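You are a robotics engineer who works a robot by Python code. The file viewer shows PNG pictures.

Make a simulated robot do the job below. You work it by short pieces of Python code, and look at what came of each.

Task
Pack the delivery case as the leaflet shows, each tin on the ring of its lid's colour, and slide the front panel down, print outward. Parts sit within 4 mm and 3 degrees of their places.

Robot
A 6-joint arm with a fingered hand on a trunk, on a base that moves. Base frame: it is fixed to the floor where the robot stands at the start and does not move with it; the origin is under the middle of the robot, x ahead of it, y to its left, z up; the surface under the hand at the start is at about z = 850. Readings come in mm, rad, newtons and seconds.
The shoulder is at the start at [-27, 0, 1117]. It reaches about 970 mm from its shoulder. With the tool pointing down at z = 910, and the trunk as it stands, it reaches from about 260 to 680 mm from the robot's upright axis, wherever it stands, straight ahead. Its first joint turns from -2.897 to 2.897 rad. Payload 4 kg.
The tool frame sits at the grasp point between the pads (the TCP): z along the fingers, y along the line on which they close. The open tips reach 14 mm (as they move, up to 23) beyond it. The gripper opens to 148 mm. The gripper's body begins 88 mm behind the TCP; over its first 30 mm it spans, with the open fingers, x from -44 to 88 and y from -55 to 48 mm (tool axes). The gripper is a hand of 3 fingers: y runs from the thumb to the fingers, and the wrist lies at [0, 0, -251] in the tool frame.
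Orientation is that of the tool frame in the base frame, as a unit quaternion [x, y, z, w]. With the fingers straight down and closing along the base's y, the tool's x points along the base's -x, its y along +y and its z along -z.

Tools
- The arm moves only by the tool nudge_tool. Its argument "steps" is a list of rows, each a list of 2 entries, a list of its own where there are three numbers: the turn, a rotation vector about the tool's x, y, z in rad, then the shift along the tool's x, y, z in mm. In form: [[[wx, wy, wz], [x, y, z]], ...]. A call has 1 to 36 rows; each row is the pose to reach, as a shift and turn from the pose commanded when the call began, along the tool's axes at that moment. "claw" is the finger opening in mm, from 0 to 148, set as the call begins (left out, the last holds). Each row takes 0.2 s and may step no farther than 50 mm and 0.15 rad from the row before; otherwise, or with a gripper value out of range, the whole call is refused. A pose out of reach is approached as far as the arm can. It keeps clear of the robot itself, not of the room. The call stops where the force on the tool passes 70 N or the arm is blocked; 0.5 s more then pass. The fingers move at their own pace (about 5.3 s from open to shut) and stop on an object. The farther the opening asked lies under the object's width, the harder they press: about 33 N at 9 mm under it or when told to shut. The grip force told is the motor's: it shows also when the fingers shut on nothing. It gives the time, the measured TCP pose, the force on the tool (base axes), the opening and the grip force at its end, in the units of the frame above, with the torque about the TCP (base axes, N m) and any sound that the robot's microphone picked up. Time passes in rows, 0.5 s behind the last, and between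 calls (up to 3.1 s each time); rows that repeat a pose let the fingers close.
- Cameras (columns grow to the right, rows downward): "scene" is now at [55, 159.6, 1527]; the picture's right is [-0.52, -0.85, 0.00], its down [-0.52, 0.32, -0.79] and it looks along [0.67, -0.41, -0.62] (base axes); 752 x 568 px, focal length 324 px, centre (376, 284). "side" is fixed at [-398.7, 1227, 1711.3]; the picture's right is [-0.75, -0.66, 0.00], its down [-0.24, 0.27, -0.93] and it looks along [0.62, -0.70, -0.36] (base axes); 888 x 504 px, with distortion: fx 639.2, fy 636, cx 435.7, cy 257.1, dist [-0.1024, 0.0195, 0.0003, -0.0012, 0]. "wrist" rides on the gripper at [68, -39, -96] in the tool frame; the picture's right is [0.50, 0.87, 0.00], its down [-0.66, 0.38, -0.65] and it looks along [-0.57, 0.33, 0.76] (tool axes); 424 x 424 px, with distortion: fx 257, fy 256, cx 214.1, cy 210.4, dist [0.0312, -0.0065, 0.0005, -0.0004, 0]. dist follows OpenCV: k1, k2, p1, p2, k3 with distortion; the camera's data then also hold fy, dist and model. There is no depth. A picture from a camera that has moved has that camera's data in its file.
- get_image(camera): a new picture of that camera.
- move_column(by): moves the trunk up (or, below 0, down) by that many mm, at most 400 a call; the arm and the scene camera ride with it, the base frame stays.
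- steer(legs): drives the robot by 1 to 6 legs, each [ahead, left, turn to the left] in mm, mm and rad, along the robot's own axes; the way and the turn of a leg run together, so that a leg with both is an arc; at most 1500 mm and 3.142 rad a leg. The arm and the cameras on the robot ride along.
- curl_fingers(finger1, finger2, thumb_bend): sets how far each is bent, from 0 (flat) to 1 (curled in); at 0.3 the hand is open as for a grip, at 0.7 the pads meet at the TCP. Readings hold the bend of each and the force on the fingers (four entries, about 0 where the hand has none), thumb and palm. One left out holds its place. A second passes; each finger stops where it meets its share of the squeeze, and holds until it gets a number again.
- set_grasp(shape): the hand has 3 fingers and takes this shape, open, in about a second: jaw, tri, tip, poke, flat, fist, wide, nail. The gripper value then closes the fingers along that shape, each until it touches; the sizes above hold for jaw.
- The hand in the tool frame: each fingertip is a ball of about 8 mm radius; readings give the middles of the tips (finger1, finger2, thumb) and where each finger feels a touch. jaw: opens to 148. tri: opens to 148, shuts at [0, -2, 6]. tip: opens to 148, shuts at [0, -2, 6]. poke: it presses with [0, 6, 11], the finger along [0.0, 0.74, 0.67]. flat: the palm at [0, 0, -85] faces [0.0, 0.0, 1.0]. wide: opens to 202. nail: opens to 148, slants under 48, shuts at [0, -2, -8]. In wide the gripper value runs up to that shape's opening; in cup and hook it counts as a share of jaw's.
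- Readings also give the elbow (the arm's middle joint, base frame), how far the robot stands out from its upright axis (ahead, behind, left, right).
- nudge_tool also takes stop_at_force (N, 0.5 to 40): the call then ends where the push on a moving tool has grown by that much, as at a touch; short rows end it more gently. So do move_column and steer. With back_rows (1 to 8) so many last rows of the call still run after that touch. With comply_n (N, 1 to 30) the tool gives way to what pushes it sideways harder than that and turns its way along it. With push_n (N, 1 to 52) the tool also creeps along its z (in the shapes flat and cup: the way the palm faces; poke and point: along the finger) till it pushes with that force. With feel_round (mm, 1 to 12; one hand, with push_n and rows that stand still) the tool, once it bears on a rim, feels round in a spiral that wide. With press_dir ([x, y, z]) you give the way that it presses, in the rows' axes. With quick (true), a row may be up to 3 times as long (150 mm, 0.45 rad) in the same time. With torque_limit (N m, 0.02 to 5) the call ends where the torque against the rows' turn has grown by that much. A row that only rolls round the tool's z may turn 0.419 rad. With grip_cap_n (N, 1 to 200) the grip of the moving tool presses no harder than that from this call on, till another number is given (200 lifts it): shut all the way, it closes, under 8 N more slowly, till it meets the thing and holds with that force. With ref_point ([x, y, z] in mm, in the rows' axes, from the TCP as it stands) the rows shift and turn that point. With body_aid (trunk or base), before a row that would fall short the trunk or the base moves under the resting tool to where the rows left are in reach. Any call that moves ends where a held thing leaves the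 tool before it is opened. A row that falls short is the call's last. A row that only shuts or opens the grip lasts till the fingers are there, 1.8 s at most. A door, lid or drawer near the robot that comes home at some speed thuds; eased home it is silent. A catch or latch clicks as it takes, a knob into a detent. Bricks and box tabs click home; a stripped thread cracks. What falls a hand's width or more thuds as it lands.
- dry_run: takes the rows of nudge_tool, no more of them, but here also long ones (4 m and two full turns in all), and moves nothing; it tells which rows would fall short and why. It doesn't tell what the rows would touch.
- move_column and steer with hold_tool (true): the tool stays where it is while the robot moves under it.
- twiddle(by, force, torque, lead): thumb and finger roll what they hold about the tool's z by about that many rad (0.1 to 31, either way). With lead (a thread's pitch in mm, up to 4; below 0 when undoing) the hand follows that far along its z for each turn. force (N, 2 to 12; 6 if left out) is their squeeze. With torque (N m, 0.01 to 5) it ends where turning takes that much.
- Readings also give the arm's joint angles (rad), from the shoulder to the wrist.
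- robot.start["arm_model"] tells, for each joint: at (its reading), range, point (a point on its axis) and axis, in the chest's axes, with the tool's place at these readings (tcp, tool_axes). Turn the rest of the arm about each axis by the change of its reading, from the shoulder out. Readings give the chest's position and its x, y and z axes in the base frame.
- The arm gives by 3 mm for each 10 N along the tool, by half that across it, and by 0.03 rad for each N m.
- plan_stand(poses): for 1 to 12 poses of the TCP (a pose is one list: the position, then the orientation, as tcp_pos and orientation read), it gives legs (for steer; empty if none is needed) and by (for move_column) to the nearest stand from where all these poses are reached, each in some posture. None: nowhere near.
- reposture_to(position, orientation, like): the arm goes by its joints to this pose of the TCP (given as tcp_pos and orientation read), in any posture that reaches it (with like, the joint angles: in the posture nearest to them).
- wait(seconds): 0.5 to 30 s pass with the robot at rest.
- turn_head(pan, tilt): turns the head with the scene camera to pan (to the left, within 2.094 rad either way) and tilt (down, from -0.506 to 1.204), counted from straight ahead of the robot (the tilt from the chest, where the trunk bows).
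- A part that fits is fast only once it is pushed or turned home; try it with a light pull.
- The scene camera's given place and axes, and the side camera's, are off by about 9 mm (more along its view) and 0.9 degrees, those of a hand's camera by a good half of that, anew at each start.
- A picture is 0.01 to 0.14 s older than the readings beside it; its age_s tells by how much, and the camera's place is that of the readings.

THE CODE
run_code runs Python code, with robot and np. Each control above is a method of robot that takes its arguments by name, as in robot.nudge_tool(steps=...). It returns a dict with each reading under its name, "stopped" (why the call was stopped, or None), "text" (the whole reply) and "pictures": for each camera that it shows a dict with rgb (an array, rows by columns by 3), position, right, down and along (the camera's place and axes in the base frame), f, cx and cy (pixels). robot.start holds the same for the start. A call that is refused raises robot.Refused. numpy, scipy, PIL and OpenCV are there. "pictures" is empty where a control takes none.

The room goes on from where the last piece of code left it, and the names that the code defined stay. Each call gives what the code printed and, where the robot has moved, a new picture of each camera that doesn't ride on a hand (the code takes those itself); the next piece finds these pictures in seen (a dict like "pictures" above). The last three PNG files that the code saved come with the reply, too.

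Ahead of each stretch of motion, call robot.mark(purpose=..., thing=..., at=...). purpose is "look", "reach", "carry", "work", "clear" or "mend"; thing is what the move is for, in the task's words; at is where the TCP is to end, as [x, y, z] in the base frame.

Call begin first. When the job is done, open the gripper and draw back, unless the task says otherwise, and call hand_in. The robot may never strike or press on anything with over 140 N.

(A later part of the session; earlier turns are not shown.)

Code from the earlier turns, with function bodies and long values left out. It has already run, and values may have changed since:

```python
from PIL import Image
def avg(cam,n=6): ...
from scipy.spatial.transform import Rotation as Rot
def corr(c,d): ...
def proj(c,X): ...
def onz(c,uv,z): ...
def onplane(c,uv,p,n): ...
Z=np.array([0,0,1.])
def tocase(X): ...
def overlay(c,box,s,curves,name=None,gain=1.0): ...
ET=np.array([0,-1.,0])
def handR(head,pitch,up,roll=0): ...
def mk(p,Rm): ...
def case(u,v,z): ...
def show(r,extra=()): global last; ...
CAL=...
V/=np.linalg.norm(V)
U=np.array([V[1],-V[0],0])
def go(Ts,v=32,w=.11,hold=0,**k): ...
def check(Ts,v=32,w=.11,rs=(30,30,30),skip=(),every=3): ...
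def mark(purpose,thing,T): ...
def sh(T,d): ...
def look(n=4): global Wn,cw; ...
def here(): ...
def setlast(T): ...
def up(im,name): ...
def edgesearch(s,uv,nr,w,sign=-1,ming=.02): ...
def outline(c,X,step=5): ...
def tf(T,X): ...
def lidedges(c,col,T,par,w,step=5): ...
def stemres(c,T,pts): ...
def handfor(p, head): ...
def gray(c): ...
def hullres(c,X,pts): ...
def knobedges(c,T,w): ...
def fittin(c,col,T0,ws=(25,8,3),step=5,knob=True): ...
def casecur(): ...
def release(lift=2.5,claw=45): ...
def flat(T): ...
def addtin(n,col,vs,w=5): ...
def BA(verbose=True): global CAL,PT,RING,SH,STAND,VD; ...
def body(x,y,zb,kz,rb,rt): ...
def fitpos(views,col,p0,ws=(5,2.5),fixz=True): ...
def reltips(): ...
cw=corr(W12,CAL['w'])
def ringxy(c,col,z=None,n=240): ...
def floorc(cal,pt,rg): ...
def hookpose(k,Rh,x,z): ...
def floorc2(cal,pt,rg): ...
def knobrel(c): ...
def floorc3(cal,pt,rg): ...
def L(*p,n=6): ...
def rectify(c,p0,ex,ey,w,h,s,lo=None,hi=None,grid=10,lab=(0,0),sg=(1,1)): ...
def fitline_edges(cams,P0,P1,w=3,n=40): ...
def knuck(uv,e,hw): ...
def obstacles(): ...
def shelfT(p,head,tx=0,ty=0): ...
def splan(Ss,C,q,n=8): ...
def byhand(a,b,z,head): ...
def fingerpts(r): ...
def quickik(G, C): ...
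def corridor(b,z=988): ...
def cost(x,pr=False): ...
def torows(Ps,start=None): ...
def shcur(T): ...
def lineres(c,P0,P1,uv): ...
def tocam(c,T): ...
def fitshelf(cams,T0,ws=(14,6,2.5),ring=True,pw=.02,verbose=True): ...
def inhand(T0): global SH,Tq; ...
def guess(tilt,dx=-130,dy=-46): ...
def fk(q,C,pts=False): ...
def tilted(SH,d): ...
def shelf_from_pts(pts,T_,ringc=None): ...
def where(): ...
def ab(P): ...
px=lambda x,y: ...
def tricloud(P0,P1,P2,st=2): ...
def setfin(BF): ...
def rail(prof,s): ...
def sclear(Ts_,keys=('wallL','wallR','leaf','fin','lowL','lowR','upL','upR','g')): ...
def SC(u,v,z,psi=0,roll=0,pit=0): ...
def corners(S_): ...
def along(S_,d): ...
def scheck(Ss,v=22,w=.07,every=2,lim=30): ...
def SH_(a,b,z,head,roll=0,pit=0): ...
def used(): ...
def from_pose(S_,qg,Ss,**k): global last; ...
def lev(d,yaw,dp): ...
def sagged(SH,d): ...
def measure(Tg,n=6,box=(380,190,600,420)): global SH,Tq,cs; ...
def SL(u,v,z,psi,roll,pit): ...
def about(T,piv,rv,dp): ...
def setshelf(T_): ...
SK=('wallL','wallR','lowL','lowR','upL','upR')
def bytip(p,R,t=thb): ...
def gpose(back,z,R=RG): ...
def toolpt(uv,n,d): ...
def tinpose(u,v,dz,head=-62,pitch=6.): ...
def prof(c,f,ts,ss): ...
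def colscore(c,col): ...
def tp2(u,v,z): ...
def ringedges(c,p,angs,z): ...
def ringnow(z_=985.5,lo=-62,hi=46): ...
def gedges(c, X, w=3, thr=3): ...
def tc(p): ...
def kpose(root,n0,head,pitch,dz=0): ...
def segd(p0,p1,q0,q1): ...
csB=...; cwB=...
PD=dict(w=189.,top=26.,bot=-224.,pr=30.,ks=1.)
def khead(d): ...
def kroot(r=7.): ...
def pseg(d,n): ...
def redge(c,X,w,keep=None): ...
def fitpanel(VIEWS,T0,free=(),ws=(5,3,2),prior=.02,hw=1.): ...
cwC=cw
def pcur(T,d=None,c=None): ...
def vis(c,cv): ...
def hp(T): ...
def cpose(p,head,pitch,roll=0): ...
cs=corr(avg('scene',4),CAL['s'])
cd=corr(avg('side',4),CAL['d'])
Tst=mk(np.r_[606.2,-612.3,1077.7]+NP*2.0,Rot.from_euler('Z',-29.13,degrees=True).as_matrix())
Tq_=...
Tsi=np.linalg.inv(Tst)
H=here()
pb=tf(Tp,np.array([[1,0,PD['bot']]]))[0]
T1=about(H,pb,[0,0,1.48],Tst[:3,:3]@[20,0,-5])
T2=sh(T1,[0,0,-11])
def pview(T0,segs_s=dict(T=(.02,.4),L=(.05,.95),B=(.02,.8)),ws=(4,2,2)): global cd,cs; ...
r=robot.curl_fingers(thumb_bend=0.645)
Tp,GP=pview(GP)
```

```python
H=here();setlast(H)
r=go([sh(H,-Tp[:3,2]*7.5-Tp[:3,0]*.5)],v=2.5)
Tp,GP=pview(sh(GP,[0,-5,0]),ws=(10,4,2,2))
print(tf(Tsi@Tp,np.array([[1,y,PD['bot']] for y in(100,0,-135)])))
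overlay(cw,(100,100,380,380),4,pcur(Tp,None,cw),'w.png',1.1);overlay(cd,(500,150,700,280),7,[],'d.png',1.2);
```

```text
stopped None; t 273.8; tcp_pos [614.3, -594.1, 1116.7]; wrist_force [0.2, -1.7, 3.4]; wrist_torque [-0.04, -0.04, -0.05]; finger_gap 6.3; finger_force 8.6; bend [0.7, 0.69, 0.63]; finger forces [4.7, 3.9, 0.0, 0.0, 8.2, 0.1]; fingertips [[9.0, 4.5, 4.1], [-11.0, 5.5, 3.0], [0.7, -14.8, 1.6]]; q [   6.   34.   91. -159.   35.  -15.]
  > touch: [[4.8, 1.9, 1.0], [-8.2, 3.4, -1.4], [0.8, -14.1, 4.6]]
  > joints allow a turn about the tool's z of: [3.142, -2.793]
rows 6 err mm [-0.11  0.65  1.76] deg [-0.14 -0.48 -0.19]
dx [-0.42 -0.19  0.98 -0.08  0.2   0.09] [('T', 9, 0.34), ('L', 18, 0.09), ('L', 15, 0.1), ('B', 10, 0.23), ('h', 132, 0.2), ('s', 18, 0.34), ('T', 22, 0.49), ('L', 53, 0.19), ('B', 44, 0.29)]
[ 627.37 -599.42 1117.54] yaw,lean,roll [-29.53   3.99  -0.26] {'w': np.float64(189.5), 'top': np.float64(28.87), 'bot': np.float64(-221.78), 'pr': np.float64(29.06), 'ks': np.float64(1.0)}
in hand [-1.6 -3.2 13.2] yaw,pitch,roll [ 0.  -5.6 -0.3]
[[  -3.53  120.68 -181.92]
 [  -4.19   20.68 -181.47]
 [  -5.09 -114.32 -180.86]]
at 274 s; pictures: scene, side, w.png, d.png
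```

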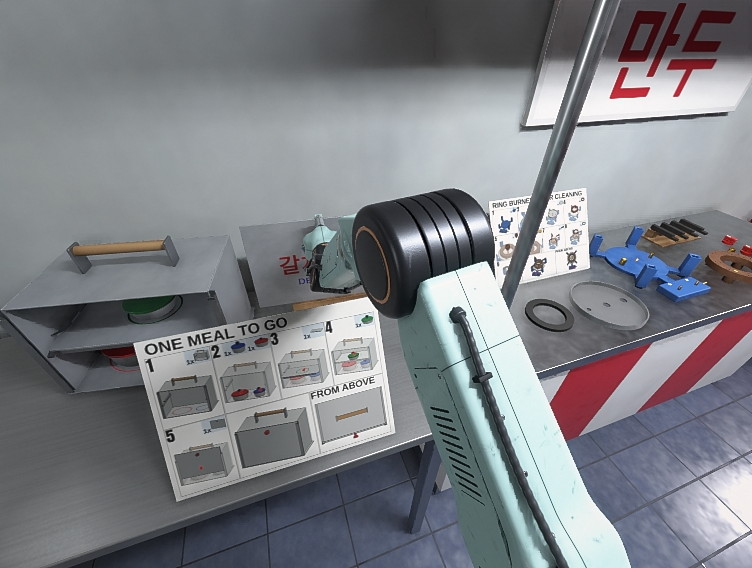

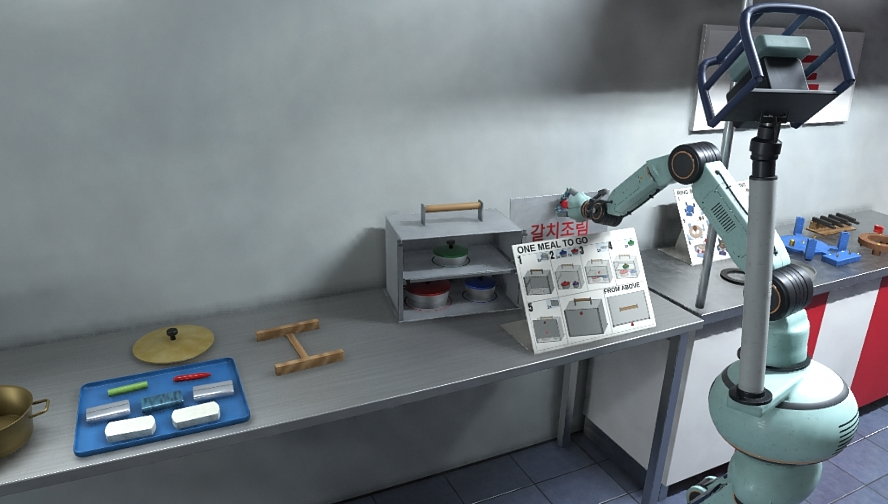

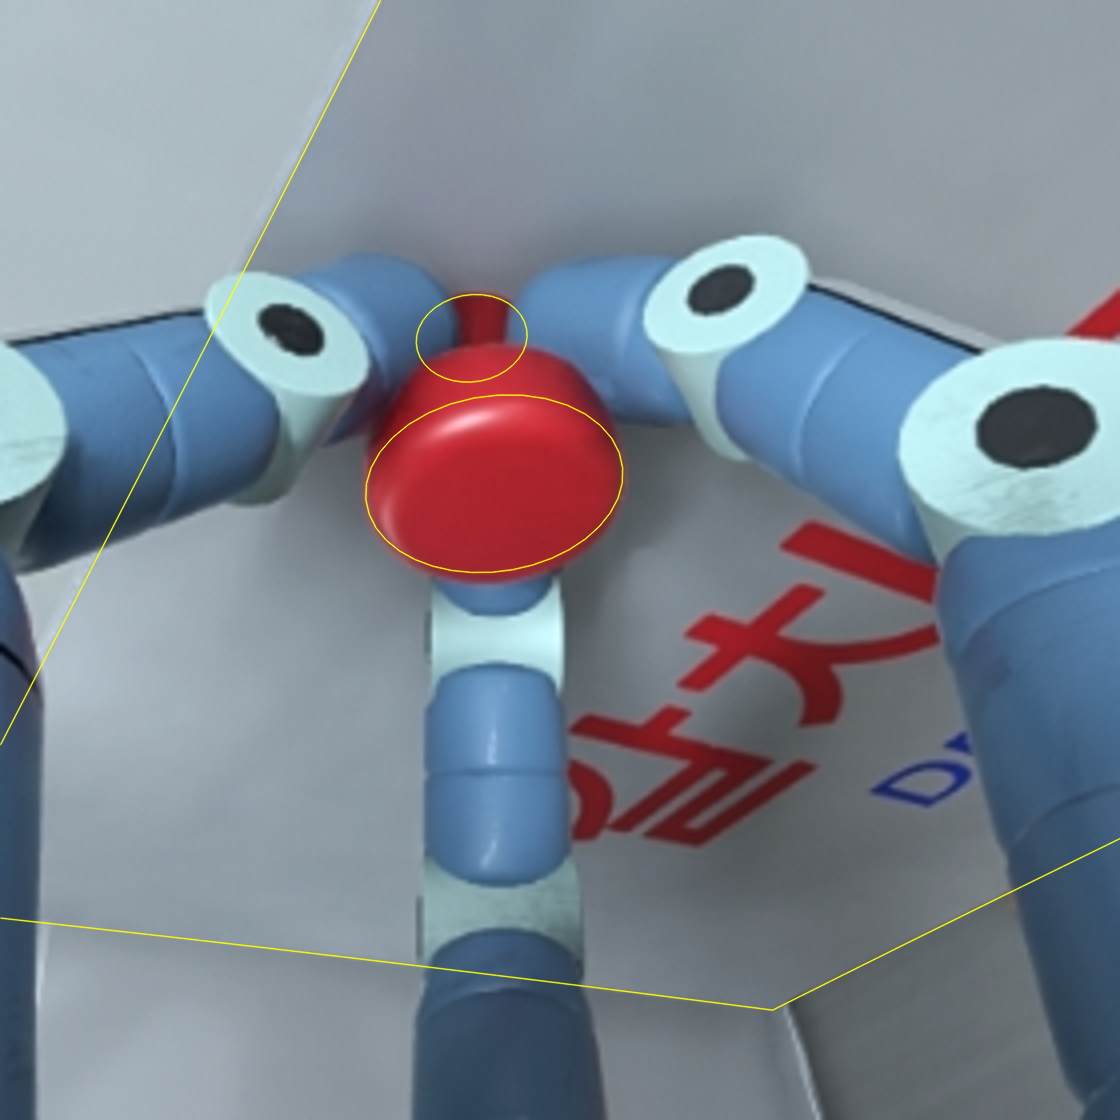

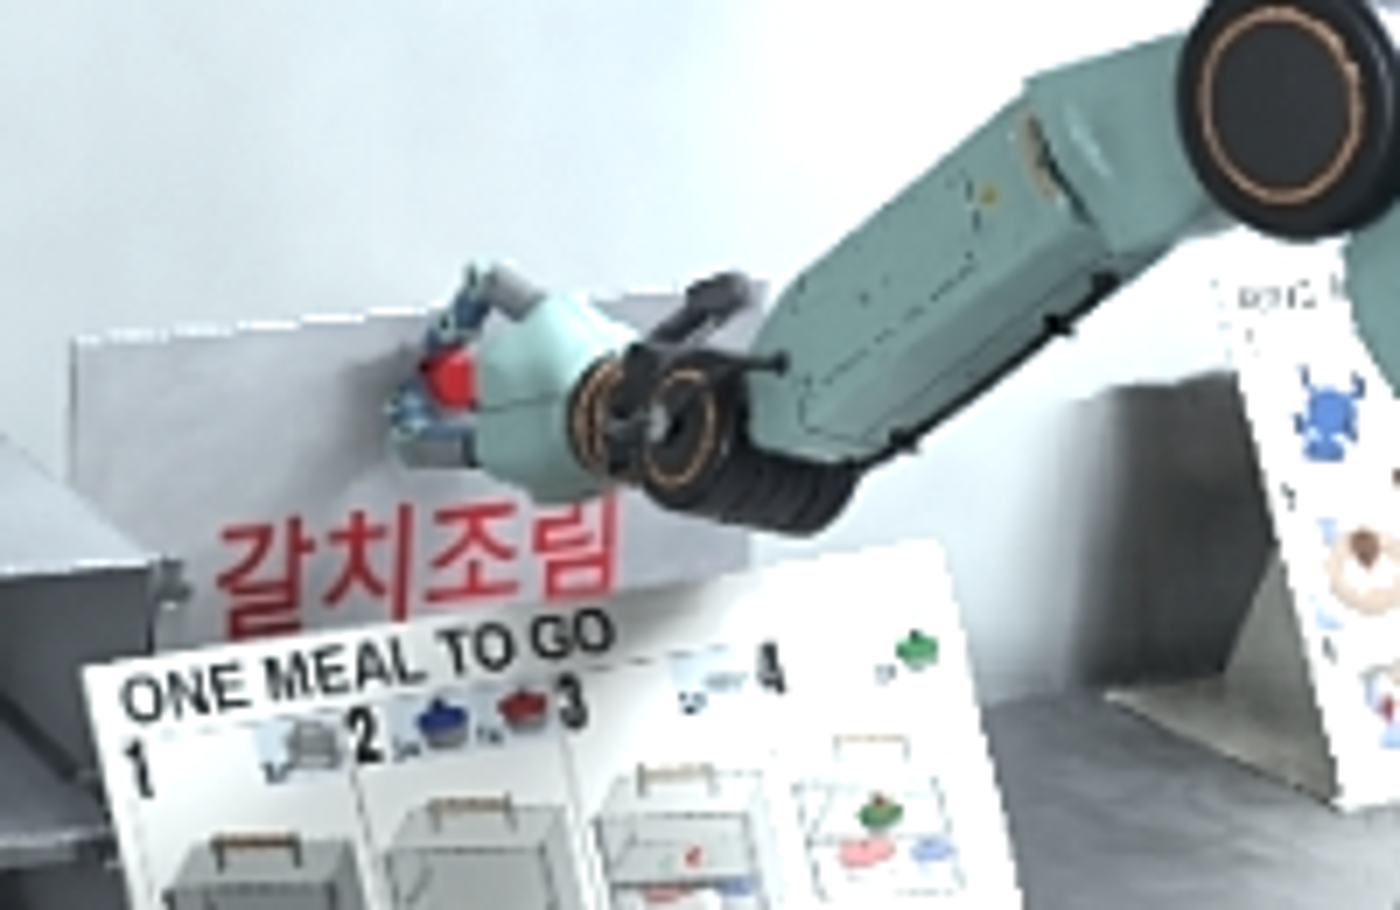

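```python
H=here();setlast(H);print(tocase(Tp[:3,3]),hp(H))
def ppose(u,v,z,head=-33.44,pitch=3.): return bytip(case(u,v,z),handR(head,pitch,ET),np.array([-1.6,-1,13.3]))
u0,v0,z0=np.ravel(tocase(Tp[:3,3]))
Ts=[ppose(u0-3,v0+2,z0+25,-30.2,8.5),ppose(u0-20,v0+2,z0+90,-32,6),ppose(140,v0+4,z0+175,-33.4,4),ppose(80,-392,1362),ppose(20,-300,1370),ppose(0,-150,1368),ppose(-2,0,1350)]
check(Ts,v=24,w=.04,rs=(12,12,14),skip=SK,every=3)
mark('carry','front panel',Ts[-1])
r=go(Ts[:1],v=9,w=.04)
Tp,GP=pview(GP,ws=(8,4,2,2))
overlay(cw,(100,100,380,380),4,pcur(Tp,None,cw),'w.png',1.1);
```

```text
[[ 210.22 -410.01 1117.54]] [-29.48   9.64   0.08]
1 [   5.   32.   91. -156.   35.  -17.] err 0.0 min5 35 step 1  {'leaf': 7}
2 [   3.   26.   92. -149.   34.  -24.] err 0.0 min5 34 step 3  {'leaf': 33}
3 [   1.   18.   96. -141.   33.  -32.] err 0.0 min5 33 step 3  {}
4 [  -1.    9.   99. -132.   32.  -42.] err 0.0 min5 32 step 4  {}
5 [  -6.    3.  103. -124.   34.  -51.] err 0.0 min5 32 step 3  {}
6 [ -17.    2.  102. -114.   43.  -60.] err 0.0 min5 37 step 4  {}
7 [ -25.    7.   96. -108.   50.  -65.] err 0.0 min5 45 step 3  {}
8 [ -32.   15.   86. -103.   55.  -71.] err 0.0 min5 52 step 4  {}
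9 [-36.  24.  72. -99.  59. -77.] err 0.0 min5 57 step 5  {}
10 [-40.  36.  54. -95.  62. -85.] err 0.0 min5 60 step 7  {}
11 [-42.  48.  34. -91.  63. -95.] err 0.0 min5 62 step 8  {}
32 every row is in reach
fingertips at the last pose, as now bent (base frame): [[661.0, -144.0, 1345.0], [671.0, -127.0, 1343.0], [665.0, -136.0, 1364.0]]
stopped None; t 275.5; tcp_pos [613.1, -590.0, 1142.0]; wrist_force [-0.1, 0.0, -4.5]; wrist_torque [0.02, 0.02, 0.01]; finger_gap 6.8; finger_force 6.2; bend [0.7, 0.69, 0.64]; finger forces [5.0, 5.2, 0.0, 0.0, 2.1, 0.0]; fingertips [[9.2, 5.4, 3.9], [-10.4, 7.0, 2.5], [-0.3, -14.3, 3.2]]; q [   5.   32.   91. -156.   34.  -17.]
  > touch: [[3.9, 3.0, 2.4], [-7.1, 4.3, 1.7], [-2.2, -14.8, -1.9]]
  > joints allow a turn about the tool's z of: [3.316, -2.618]
rows 6 err mm [-0.57  0.79 -1.51] deg [ 0.15  0.07 -0.1 ]
dx [-0.37  0.59 -1.78 -0.24  2.89  0.45] [('T', 9, 0.18), ('L', 18, 0.09), ('L', 14, 0.15), ('B', 9, 0.28), ('h', 128, 0.19), ('s', 17, 0.15), ('T', 22, 0.28), ('L', 53, 0.12), ('B', 46, 0.12)]
[ 625.54 -594.49 1140.51] yaw,lean,roll [-29.91   5.92  -0.49] {'w': np.float64(189.5), 'top': np.float64(28.87), 'bot': np.float64(-221.78), 'pr': np.float64(29.06), 'ks': np.float64(1.0)}
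in hand [-2.2 -1.4 13. ] yaw,pitch,roll [-0.4 -2.8 -0.6]
at 275 s; pictures: scene, side, w.png
```

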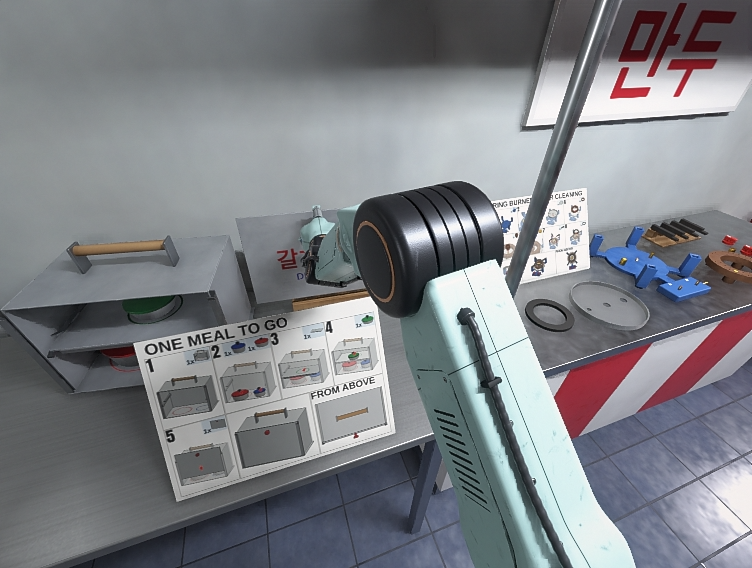

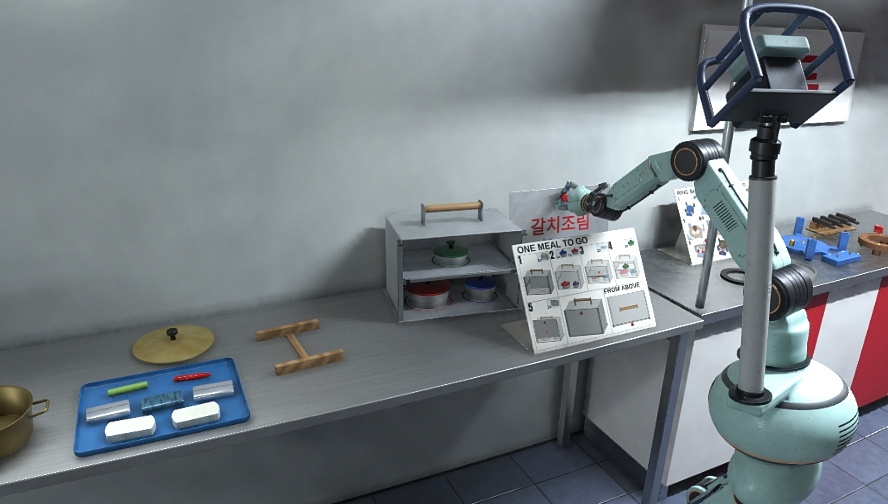

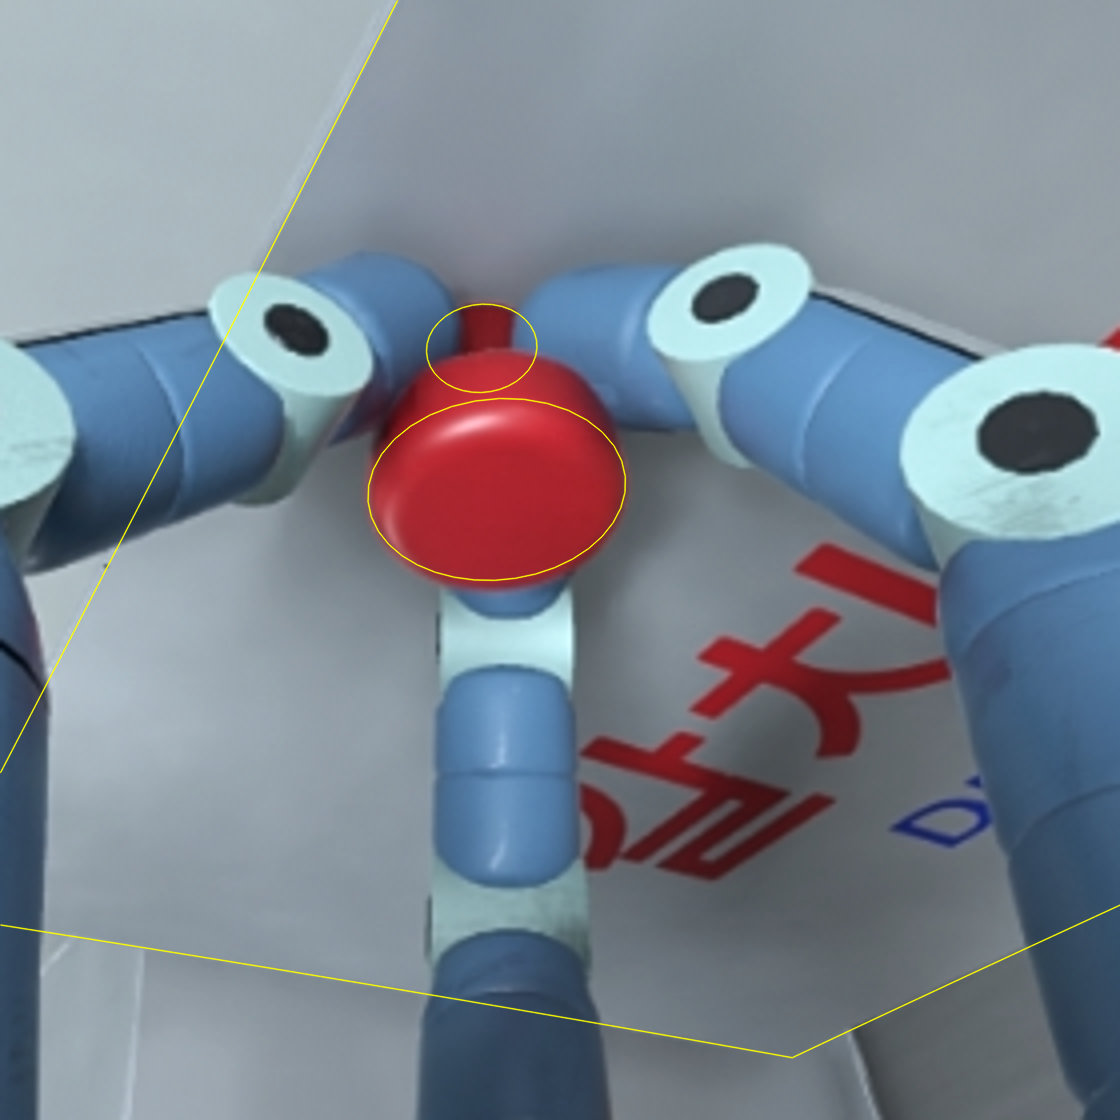

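```python
H=here();setlast(H)
def ppose(u,v,z,head=-33.1,pitch=1.5): return bytip(case(u,v,z),handR(head,pitch,ET),GP[:3,3])
Ts=[ppose(u0-20,v0+2,z0+90,-32,6),ppose(140,v0+4,z0+175,-33.1,4),ppose(85,-392,1362,pitch=2),ppose(30,-300,1370),ppose(9,-150,1366),ppose(6,0,1347)]
r=go(Ts,v=23,w=.04)
look(4);cs=corr(avg('scene',4),CAL['s']);cd=corr(avg('side',4),CAL['d'])
Tp,_=fitpanel([(cw,dict(T=(.5,.66),L=(.15,.45),L2=(.68,.95),B=(.02,.2)),1)],here()@GP@mk([0,0,0],Rot.from_euler('Y',3,degrees=True).as_matrix()),(),ws=(12,6,3,2),prior=.05)
print(tocase(tf(Tp,np.array([[1,y,PD['bot']] for y in(PD['w'],0,-PD['w'])]))))
overlay(cw,(0,0,424,424),3,pcur(Tp,None,cw),'w.png',1.1);overlay(cs,(0,140,260,360),5,pcur(Tp,None,cs),'s.png',1.1);overlay(cd,(370,130,550,270),7,pcur(Tp,None,cd),'d.png',1.2);
```

```text
stopped None; t 282.1; tcp_pos [667.8, -142.2, 1347.1]; wrist_force [0.2, 0.6, -3.2]; wrist_torque [-0.02, 0.03, -0.04]; finger_gap 6.9; finger_force 6.1; bend [0.7, 0.69, 0.64]; finger forces [4.9, 5.2, 0.0, 0.0, 1.9, 0.0]; fingertips [[9.2, 5.4, 3.9], [-10.4, 7.0, 2.5], [-0.3, -14.3, 3.2]]; q [-41.  46.  38. -94.  62. -91.]
  > touch: [[4.0, 1.8, 3.1], [-6.1, 3.2, 3.2], [-1.0, -15.2, -6.4]]
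  > joints allow a turn about the tool's z of: [4.538, -1.396]
rows 31 err mm [-3.03 -2.69  1.15] deg [0.01 0.11 0.4 ]
dx [-0.04  0.1  -0.47 -0.37 -0.78  0.34] [('T', 9, 0.69), ('L', 11, 0.14), ('L', 14, 0.07), ('B', 9, 0.46), ('h', 130, 0.18), ('s', 17, 0.12)]
[ 679.9  -147.32 1347.99] yaw,lean,roll [-32.08   1.01  -0.99] {'w': np.float64(189.5), 'top': np.float64(28.87), 'bot': np.float64(-221.78), 'pr': np.float64(29.06), 'ks': np.float64(1.0)}
[[  -2.49  181.69 1122.98]
 [   2.07   -7.73 1126.26]
 [   6.64 -197.16 1129.55]]
at 282 s; pictures: scene, side, w.png, s.png, d.png
```

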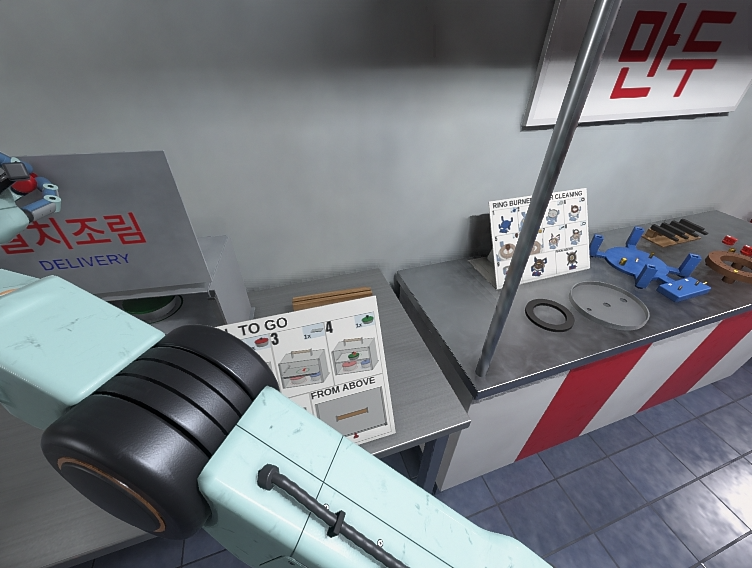

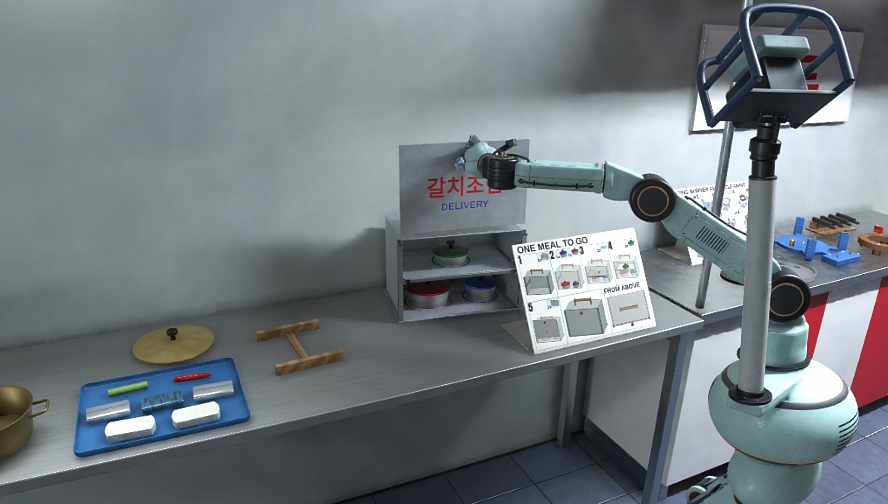

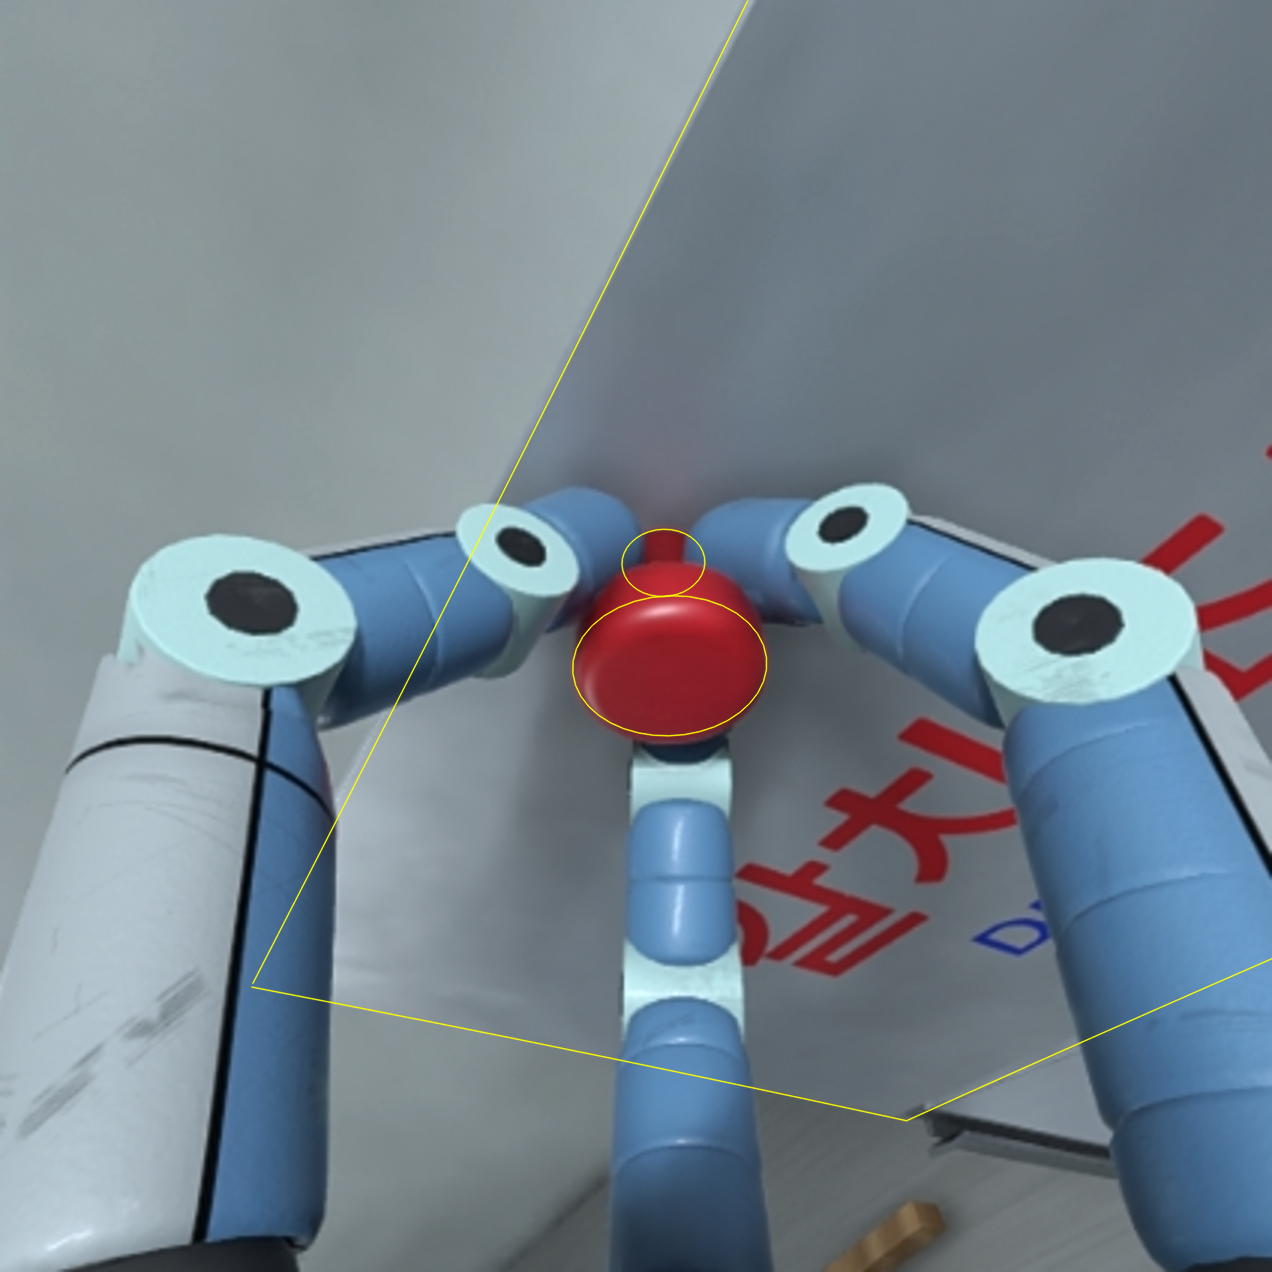

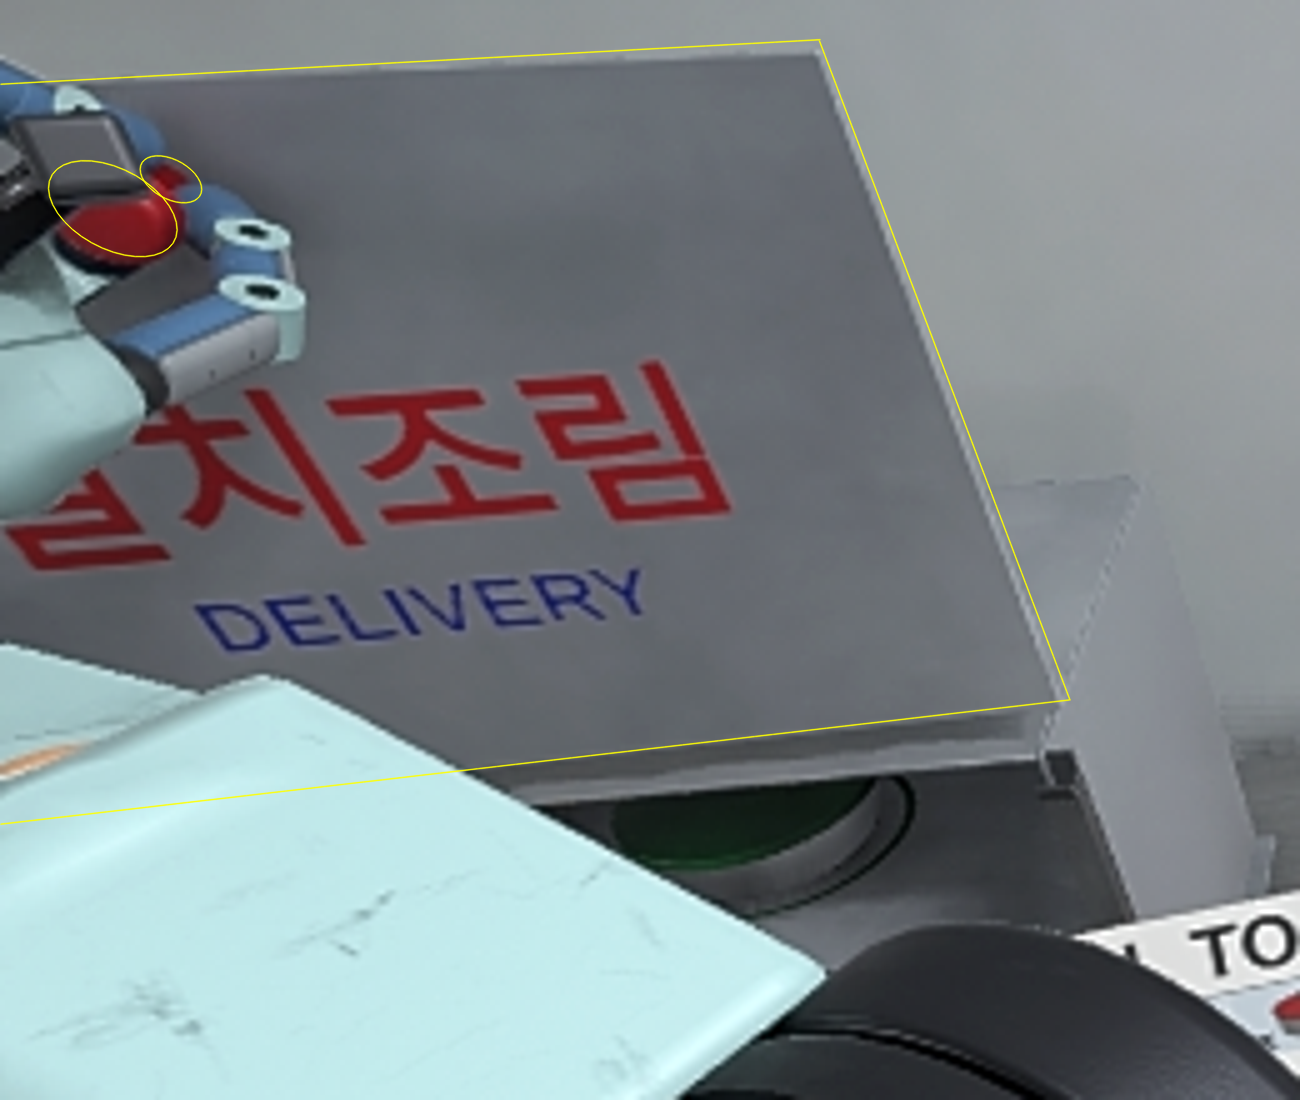

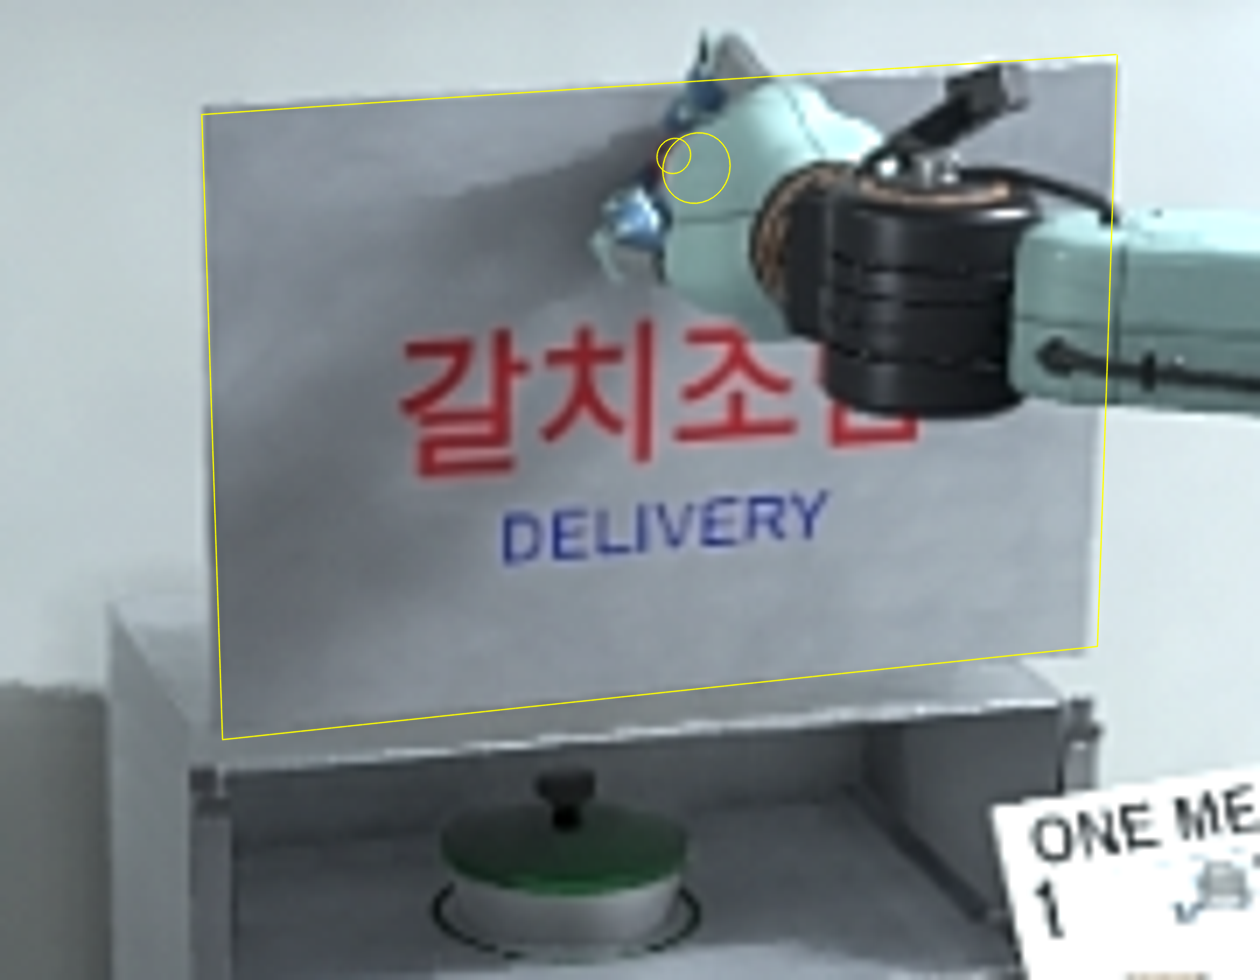

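```python
look(12);cs=corr(avg('scene',12),CAL['s']);cd=corr(avg('side',12),CAL['d'])
def pseg(d,n):
    w,t,b=d['w'],d['top'],d['bot']
    return {'T':([.5,w,t],[.5,-w,t]),'L':([0,w,t],[0,w,b]),'R':([0,-w,t],[0,-w,b]),'B':([0,w,b],[0,-w,b])}[n]
SW=dict(T=(.5,.66),T2=(.26,.31),L=(.15,.45),L2=(.68,.95),B=(.03,.2));SS=dict(T=(.55,.98),R=(.03,.97),B=(.55,.97));SD=dict(T=(.02,.45),T2=(.92,.99),L=(.03,.9),R=(.02,.2),R2=(.62,.97),B=(.03,.97))
Tp,d5=fitpanel([(cw,SW,1),(cs,SS,0),(cd,SD,0)],Tp,('w','top','bot'),ws=(4,3,2,2),prior=.05,hw=.5)
print(tocase(tf(Tp,np.array([[1,y,d5['bot']] for y in(d5['w'],0,-d5['w'])]))))
def grc(s): return [np.array([case(0,s*182,1105),case(0,s*193.5,1105),case(0,s*193.5,1040)]),np.array([case(-13,s*180,1105),case(-13,s*193.5,1105),case(-8,s*193.5,1092),case(-8,s*193.5,1040)]),np.array([case(0,s*120,1109),case(0,s*182,1109),case(40,s*182,1109)])]
def zoom(c,P,h,cur=(),gain=1.3,px=600):
    p=proj(c,np.atleast_2d(P))[0].round();return overlay(c,(p[0]-h,p[1]-h,p[0]+h,p[1]+h),px/2/h,cur,None,gain)
def gz(cur=True):
    Z_=[(cw,1,25),(cs,-1,15),(cd,1,12),(cd,-1,12)]
    a=[zoom(c,case(-3,s*188,1102),h,px=480) for c,s,h in Z_];b=[zoom(c,case(-3,s*188,1102),h,grc(s)+pcur(Tp,None,c),px=480) for c,s,h in Z_]
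    Image.fromarray(np.vstack([np.hstack(a),np.hstack(b)])).save('w.png')
PD.update(d5);gz()
```

```text
dx [ 0.36  0.33 -0.29  1.11  0.04 -0.26 -0.67  0.83  0.85] [('T', 9, 0.18), ('T', 8, 0.41), ('L', 12, 0.77), ('L', 13, 0.24), ('B', 10, 1.14), ('h', 130, 0.11), ('s', 16, 0.24), ('T', 25, 0.48), ('R', 56, 0.29), ('B', 25, 0.14), ('T', 25, 0.45), ('T', 8, 0.06), ('L', 52, 0.15), ('R', 10, 0.21), ('R', 21, 0.07), ('B', 55, 0.24)]
[ 680.38 -147.24 1347.68] yaw,lean,roll [-32.34   1.05   0.11] {'w': np.float64(188.83), 'top': np.float64(29.7), 'bot': np.float64(-220.93), 'pr': np.float64(29.06), 'ks': np.float64(1.0)}
[[  -1.46  185.68 1127.14]
 [   2.18   -3.12 1126.77]
 [   5.81 -191.91 1126.41]]
at 282 s; pictures: w.png
```

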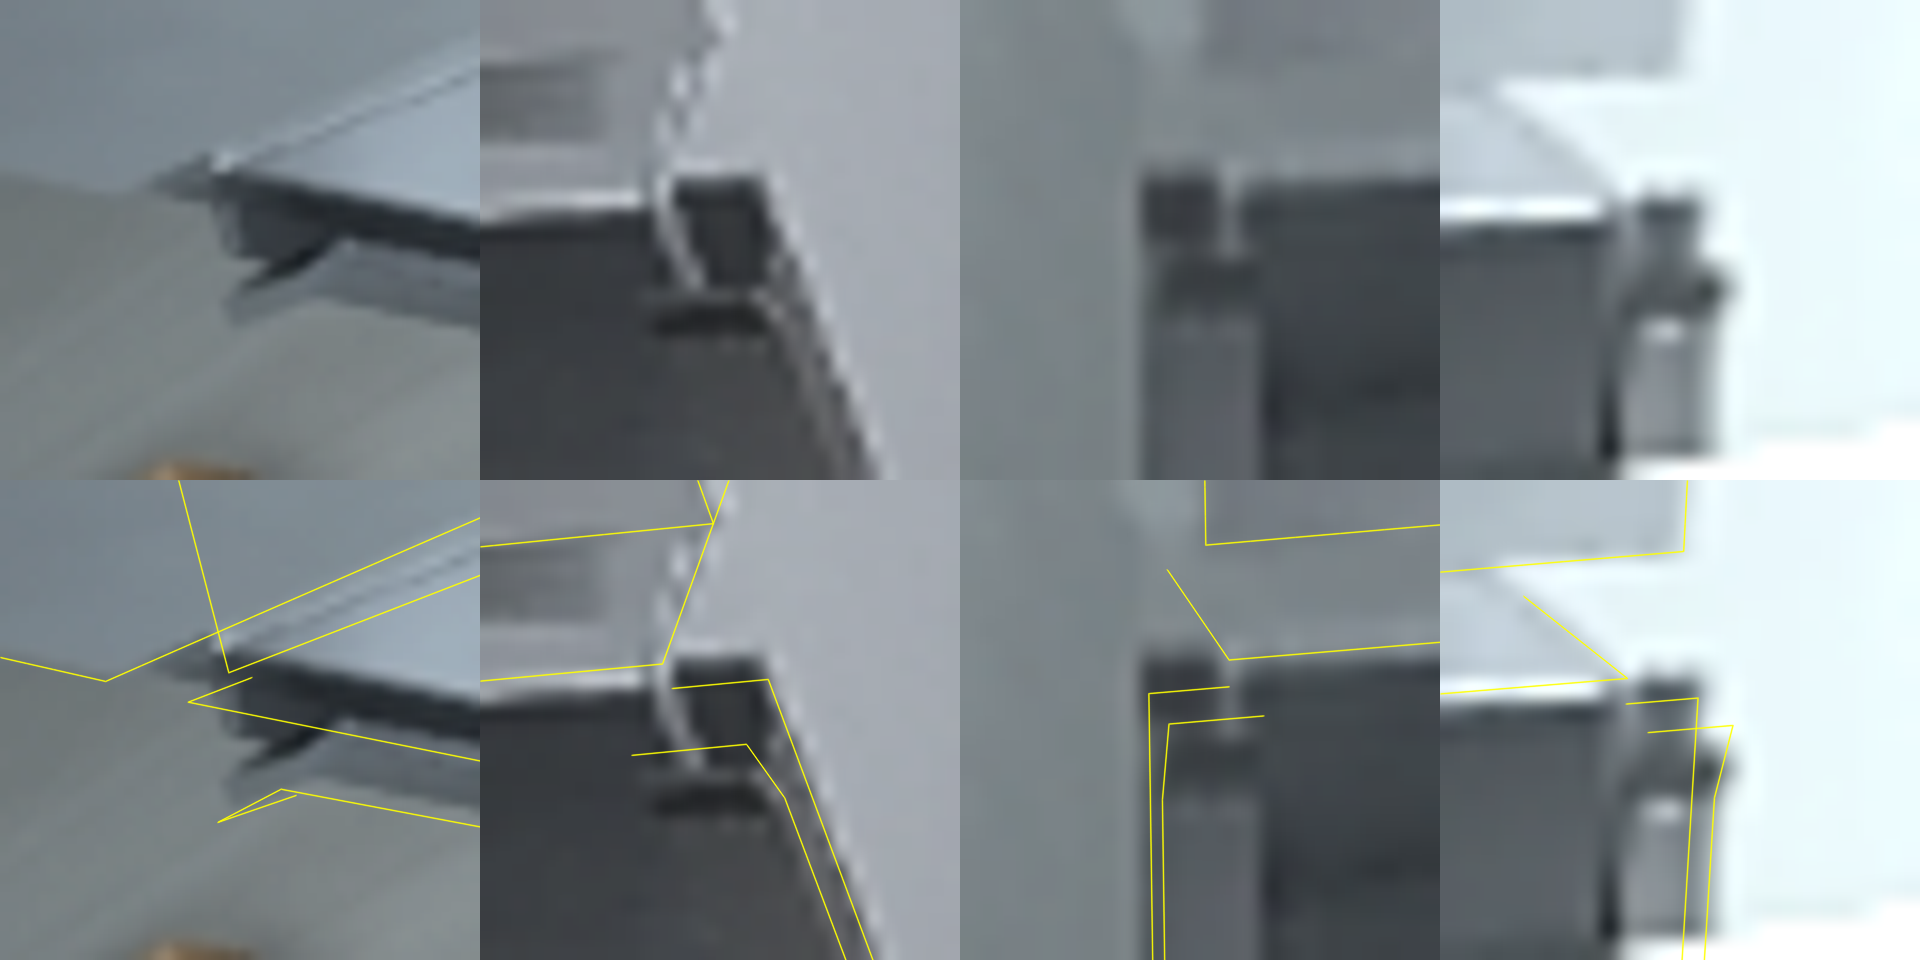

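```python
RC=np.array([U,V,Z]).T
def pbot(T): return tocase(tf(T,np.array([[1,y,PD['bot']] for y in(PD['w'],0,-PD['w'])])))
def ptarget(u,v,z,lean=0.): return mk(case(u,v,z),RC@Rot.from_euler('Y',lean,degrees=True).as_matrix())@mk([-1,0,-PD['bot']],np.eye(3))
def hfor(P): return P@np.linalg.inv(Tp)@H
def pview2(T0,ws=(3,2,2),SS_=None,SD_=None,n=8):
    global cs,cd
    look(n);cs=corr(avg('scene',n),CAL['s']);cd=corr(avg('side',n),CAL['d'])
    T_,_=fitpanel([(cw,SW,1),(cs,SS_ or SS,0),(cd,SD_ or SD,0)],T0,(),ws=ws,prior=.05,hw=.3);print(pbot(T_));return T_
H=here();setlast(H);GP=np.linalg.inv(H)@Tp
Ts=[hfor(ptarget(-5.3,0,1117,.3)),hfor(ptarget(-5.3,0,1105.5,.3))]
mark('carry','front panel',Ts[-1])
r=go(Ts,v=4,w=.01)
look(2);Tp=pview2(here()@GP);gz()
```

```text
stopped None; t 284.1; tcp_pos [662.6, -130.8, 1324.1]; wrist_force [0.6, 0.4, -2.9]; wrist_torque [0.06, 0.04, -0.02]; finger_gap 6.9; finger_force 5.7; bend [0.7, 0.69, 0.64]; finger forces [5.0, 5.2, 0.0, 0.0, 1.8, 0.0]; fingertips [[9.2, 5.4, 3.9], [-10.4, 7.0, 2.5], [-0.3, -14.3, 3.2]]; q [-42.  47.  40. -96.  64. -87.]
  > touch: [[3.9, 2.6, 3.1], [-6.4, 3.2, 2.4], [-0.5, -15.4, -7.0]]
  > joints allow a turn about the tool's z of: [4.538, -1.396]
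rows 9 err mm [ 1.47  2.6  -1.9 ] deg [-0.05 -0.04 -0.11]
dx [-0.35 -0.14  0.17 -0.34  0.05  0.38] [('T', 9, 0.61), ('T', 7, 0.23), ('L', 16, 0.21), ('L', 13, 0.13), ('B', 9, 0.07), ('h', 128, 0.06), ('s', 17, 0.1), ('T', 25, 0.1), ('R', 56, 0.12), ('B', 25, 0.11), ('T', 25, 0.1), ('T', 8, 0.29), ('L', 52, 0.12), ('R', 10, 0.24), ('R', 21, 0.19), ('B', 56, 0.16)]
[ 675.28 -136.29 1324.72] yaw,lean,roll [-33.21   0.36  -0.39] {'w': np.float64(188.83), 'top': np.float64(29.7), 'bot': np.float64(-220.93), 'pr': np.float64(29.06), 'ks': np.float64(1.0)}
[[  -6.21  190.16 1102.51]
 [  -5.43    1.34 1103.79]
 [  -4.65 -187.49 1105.08]]
at 284 s; pictures: scene, side, w.png
```

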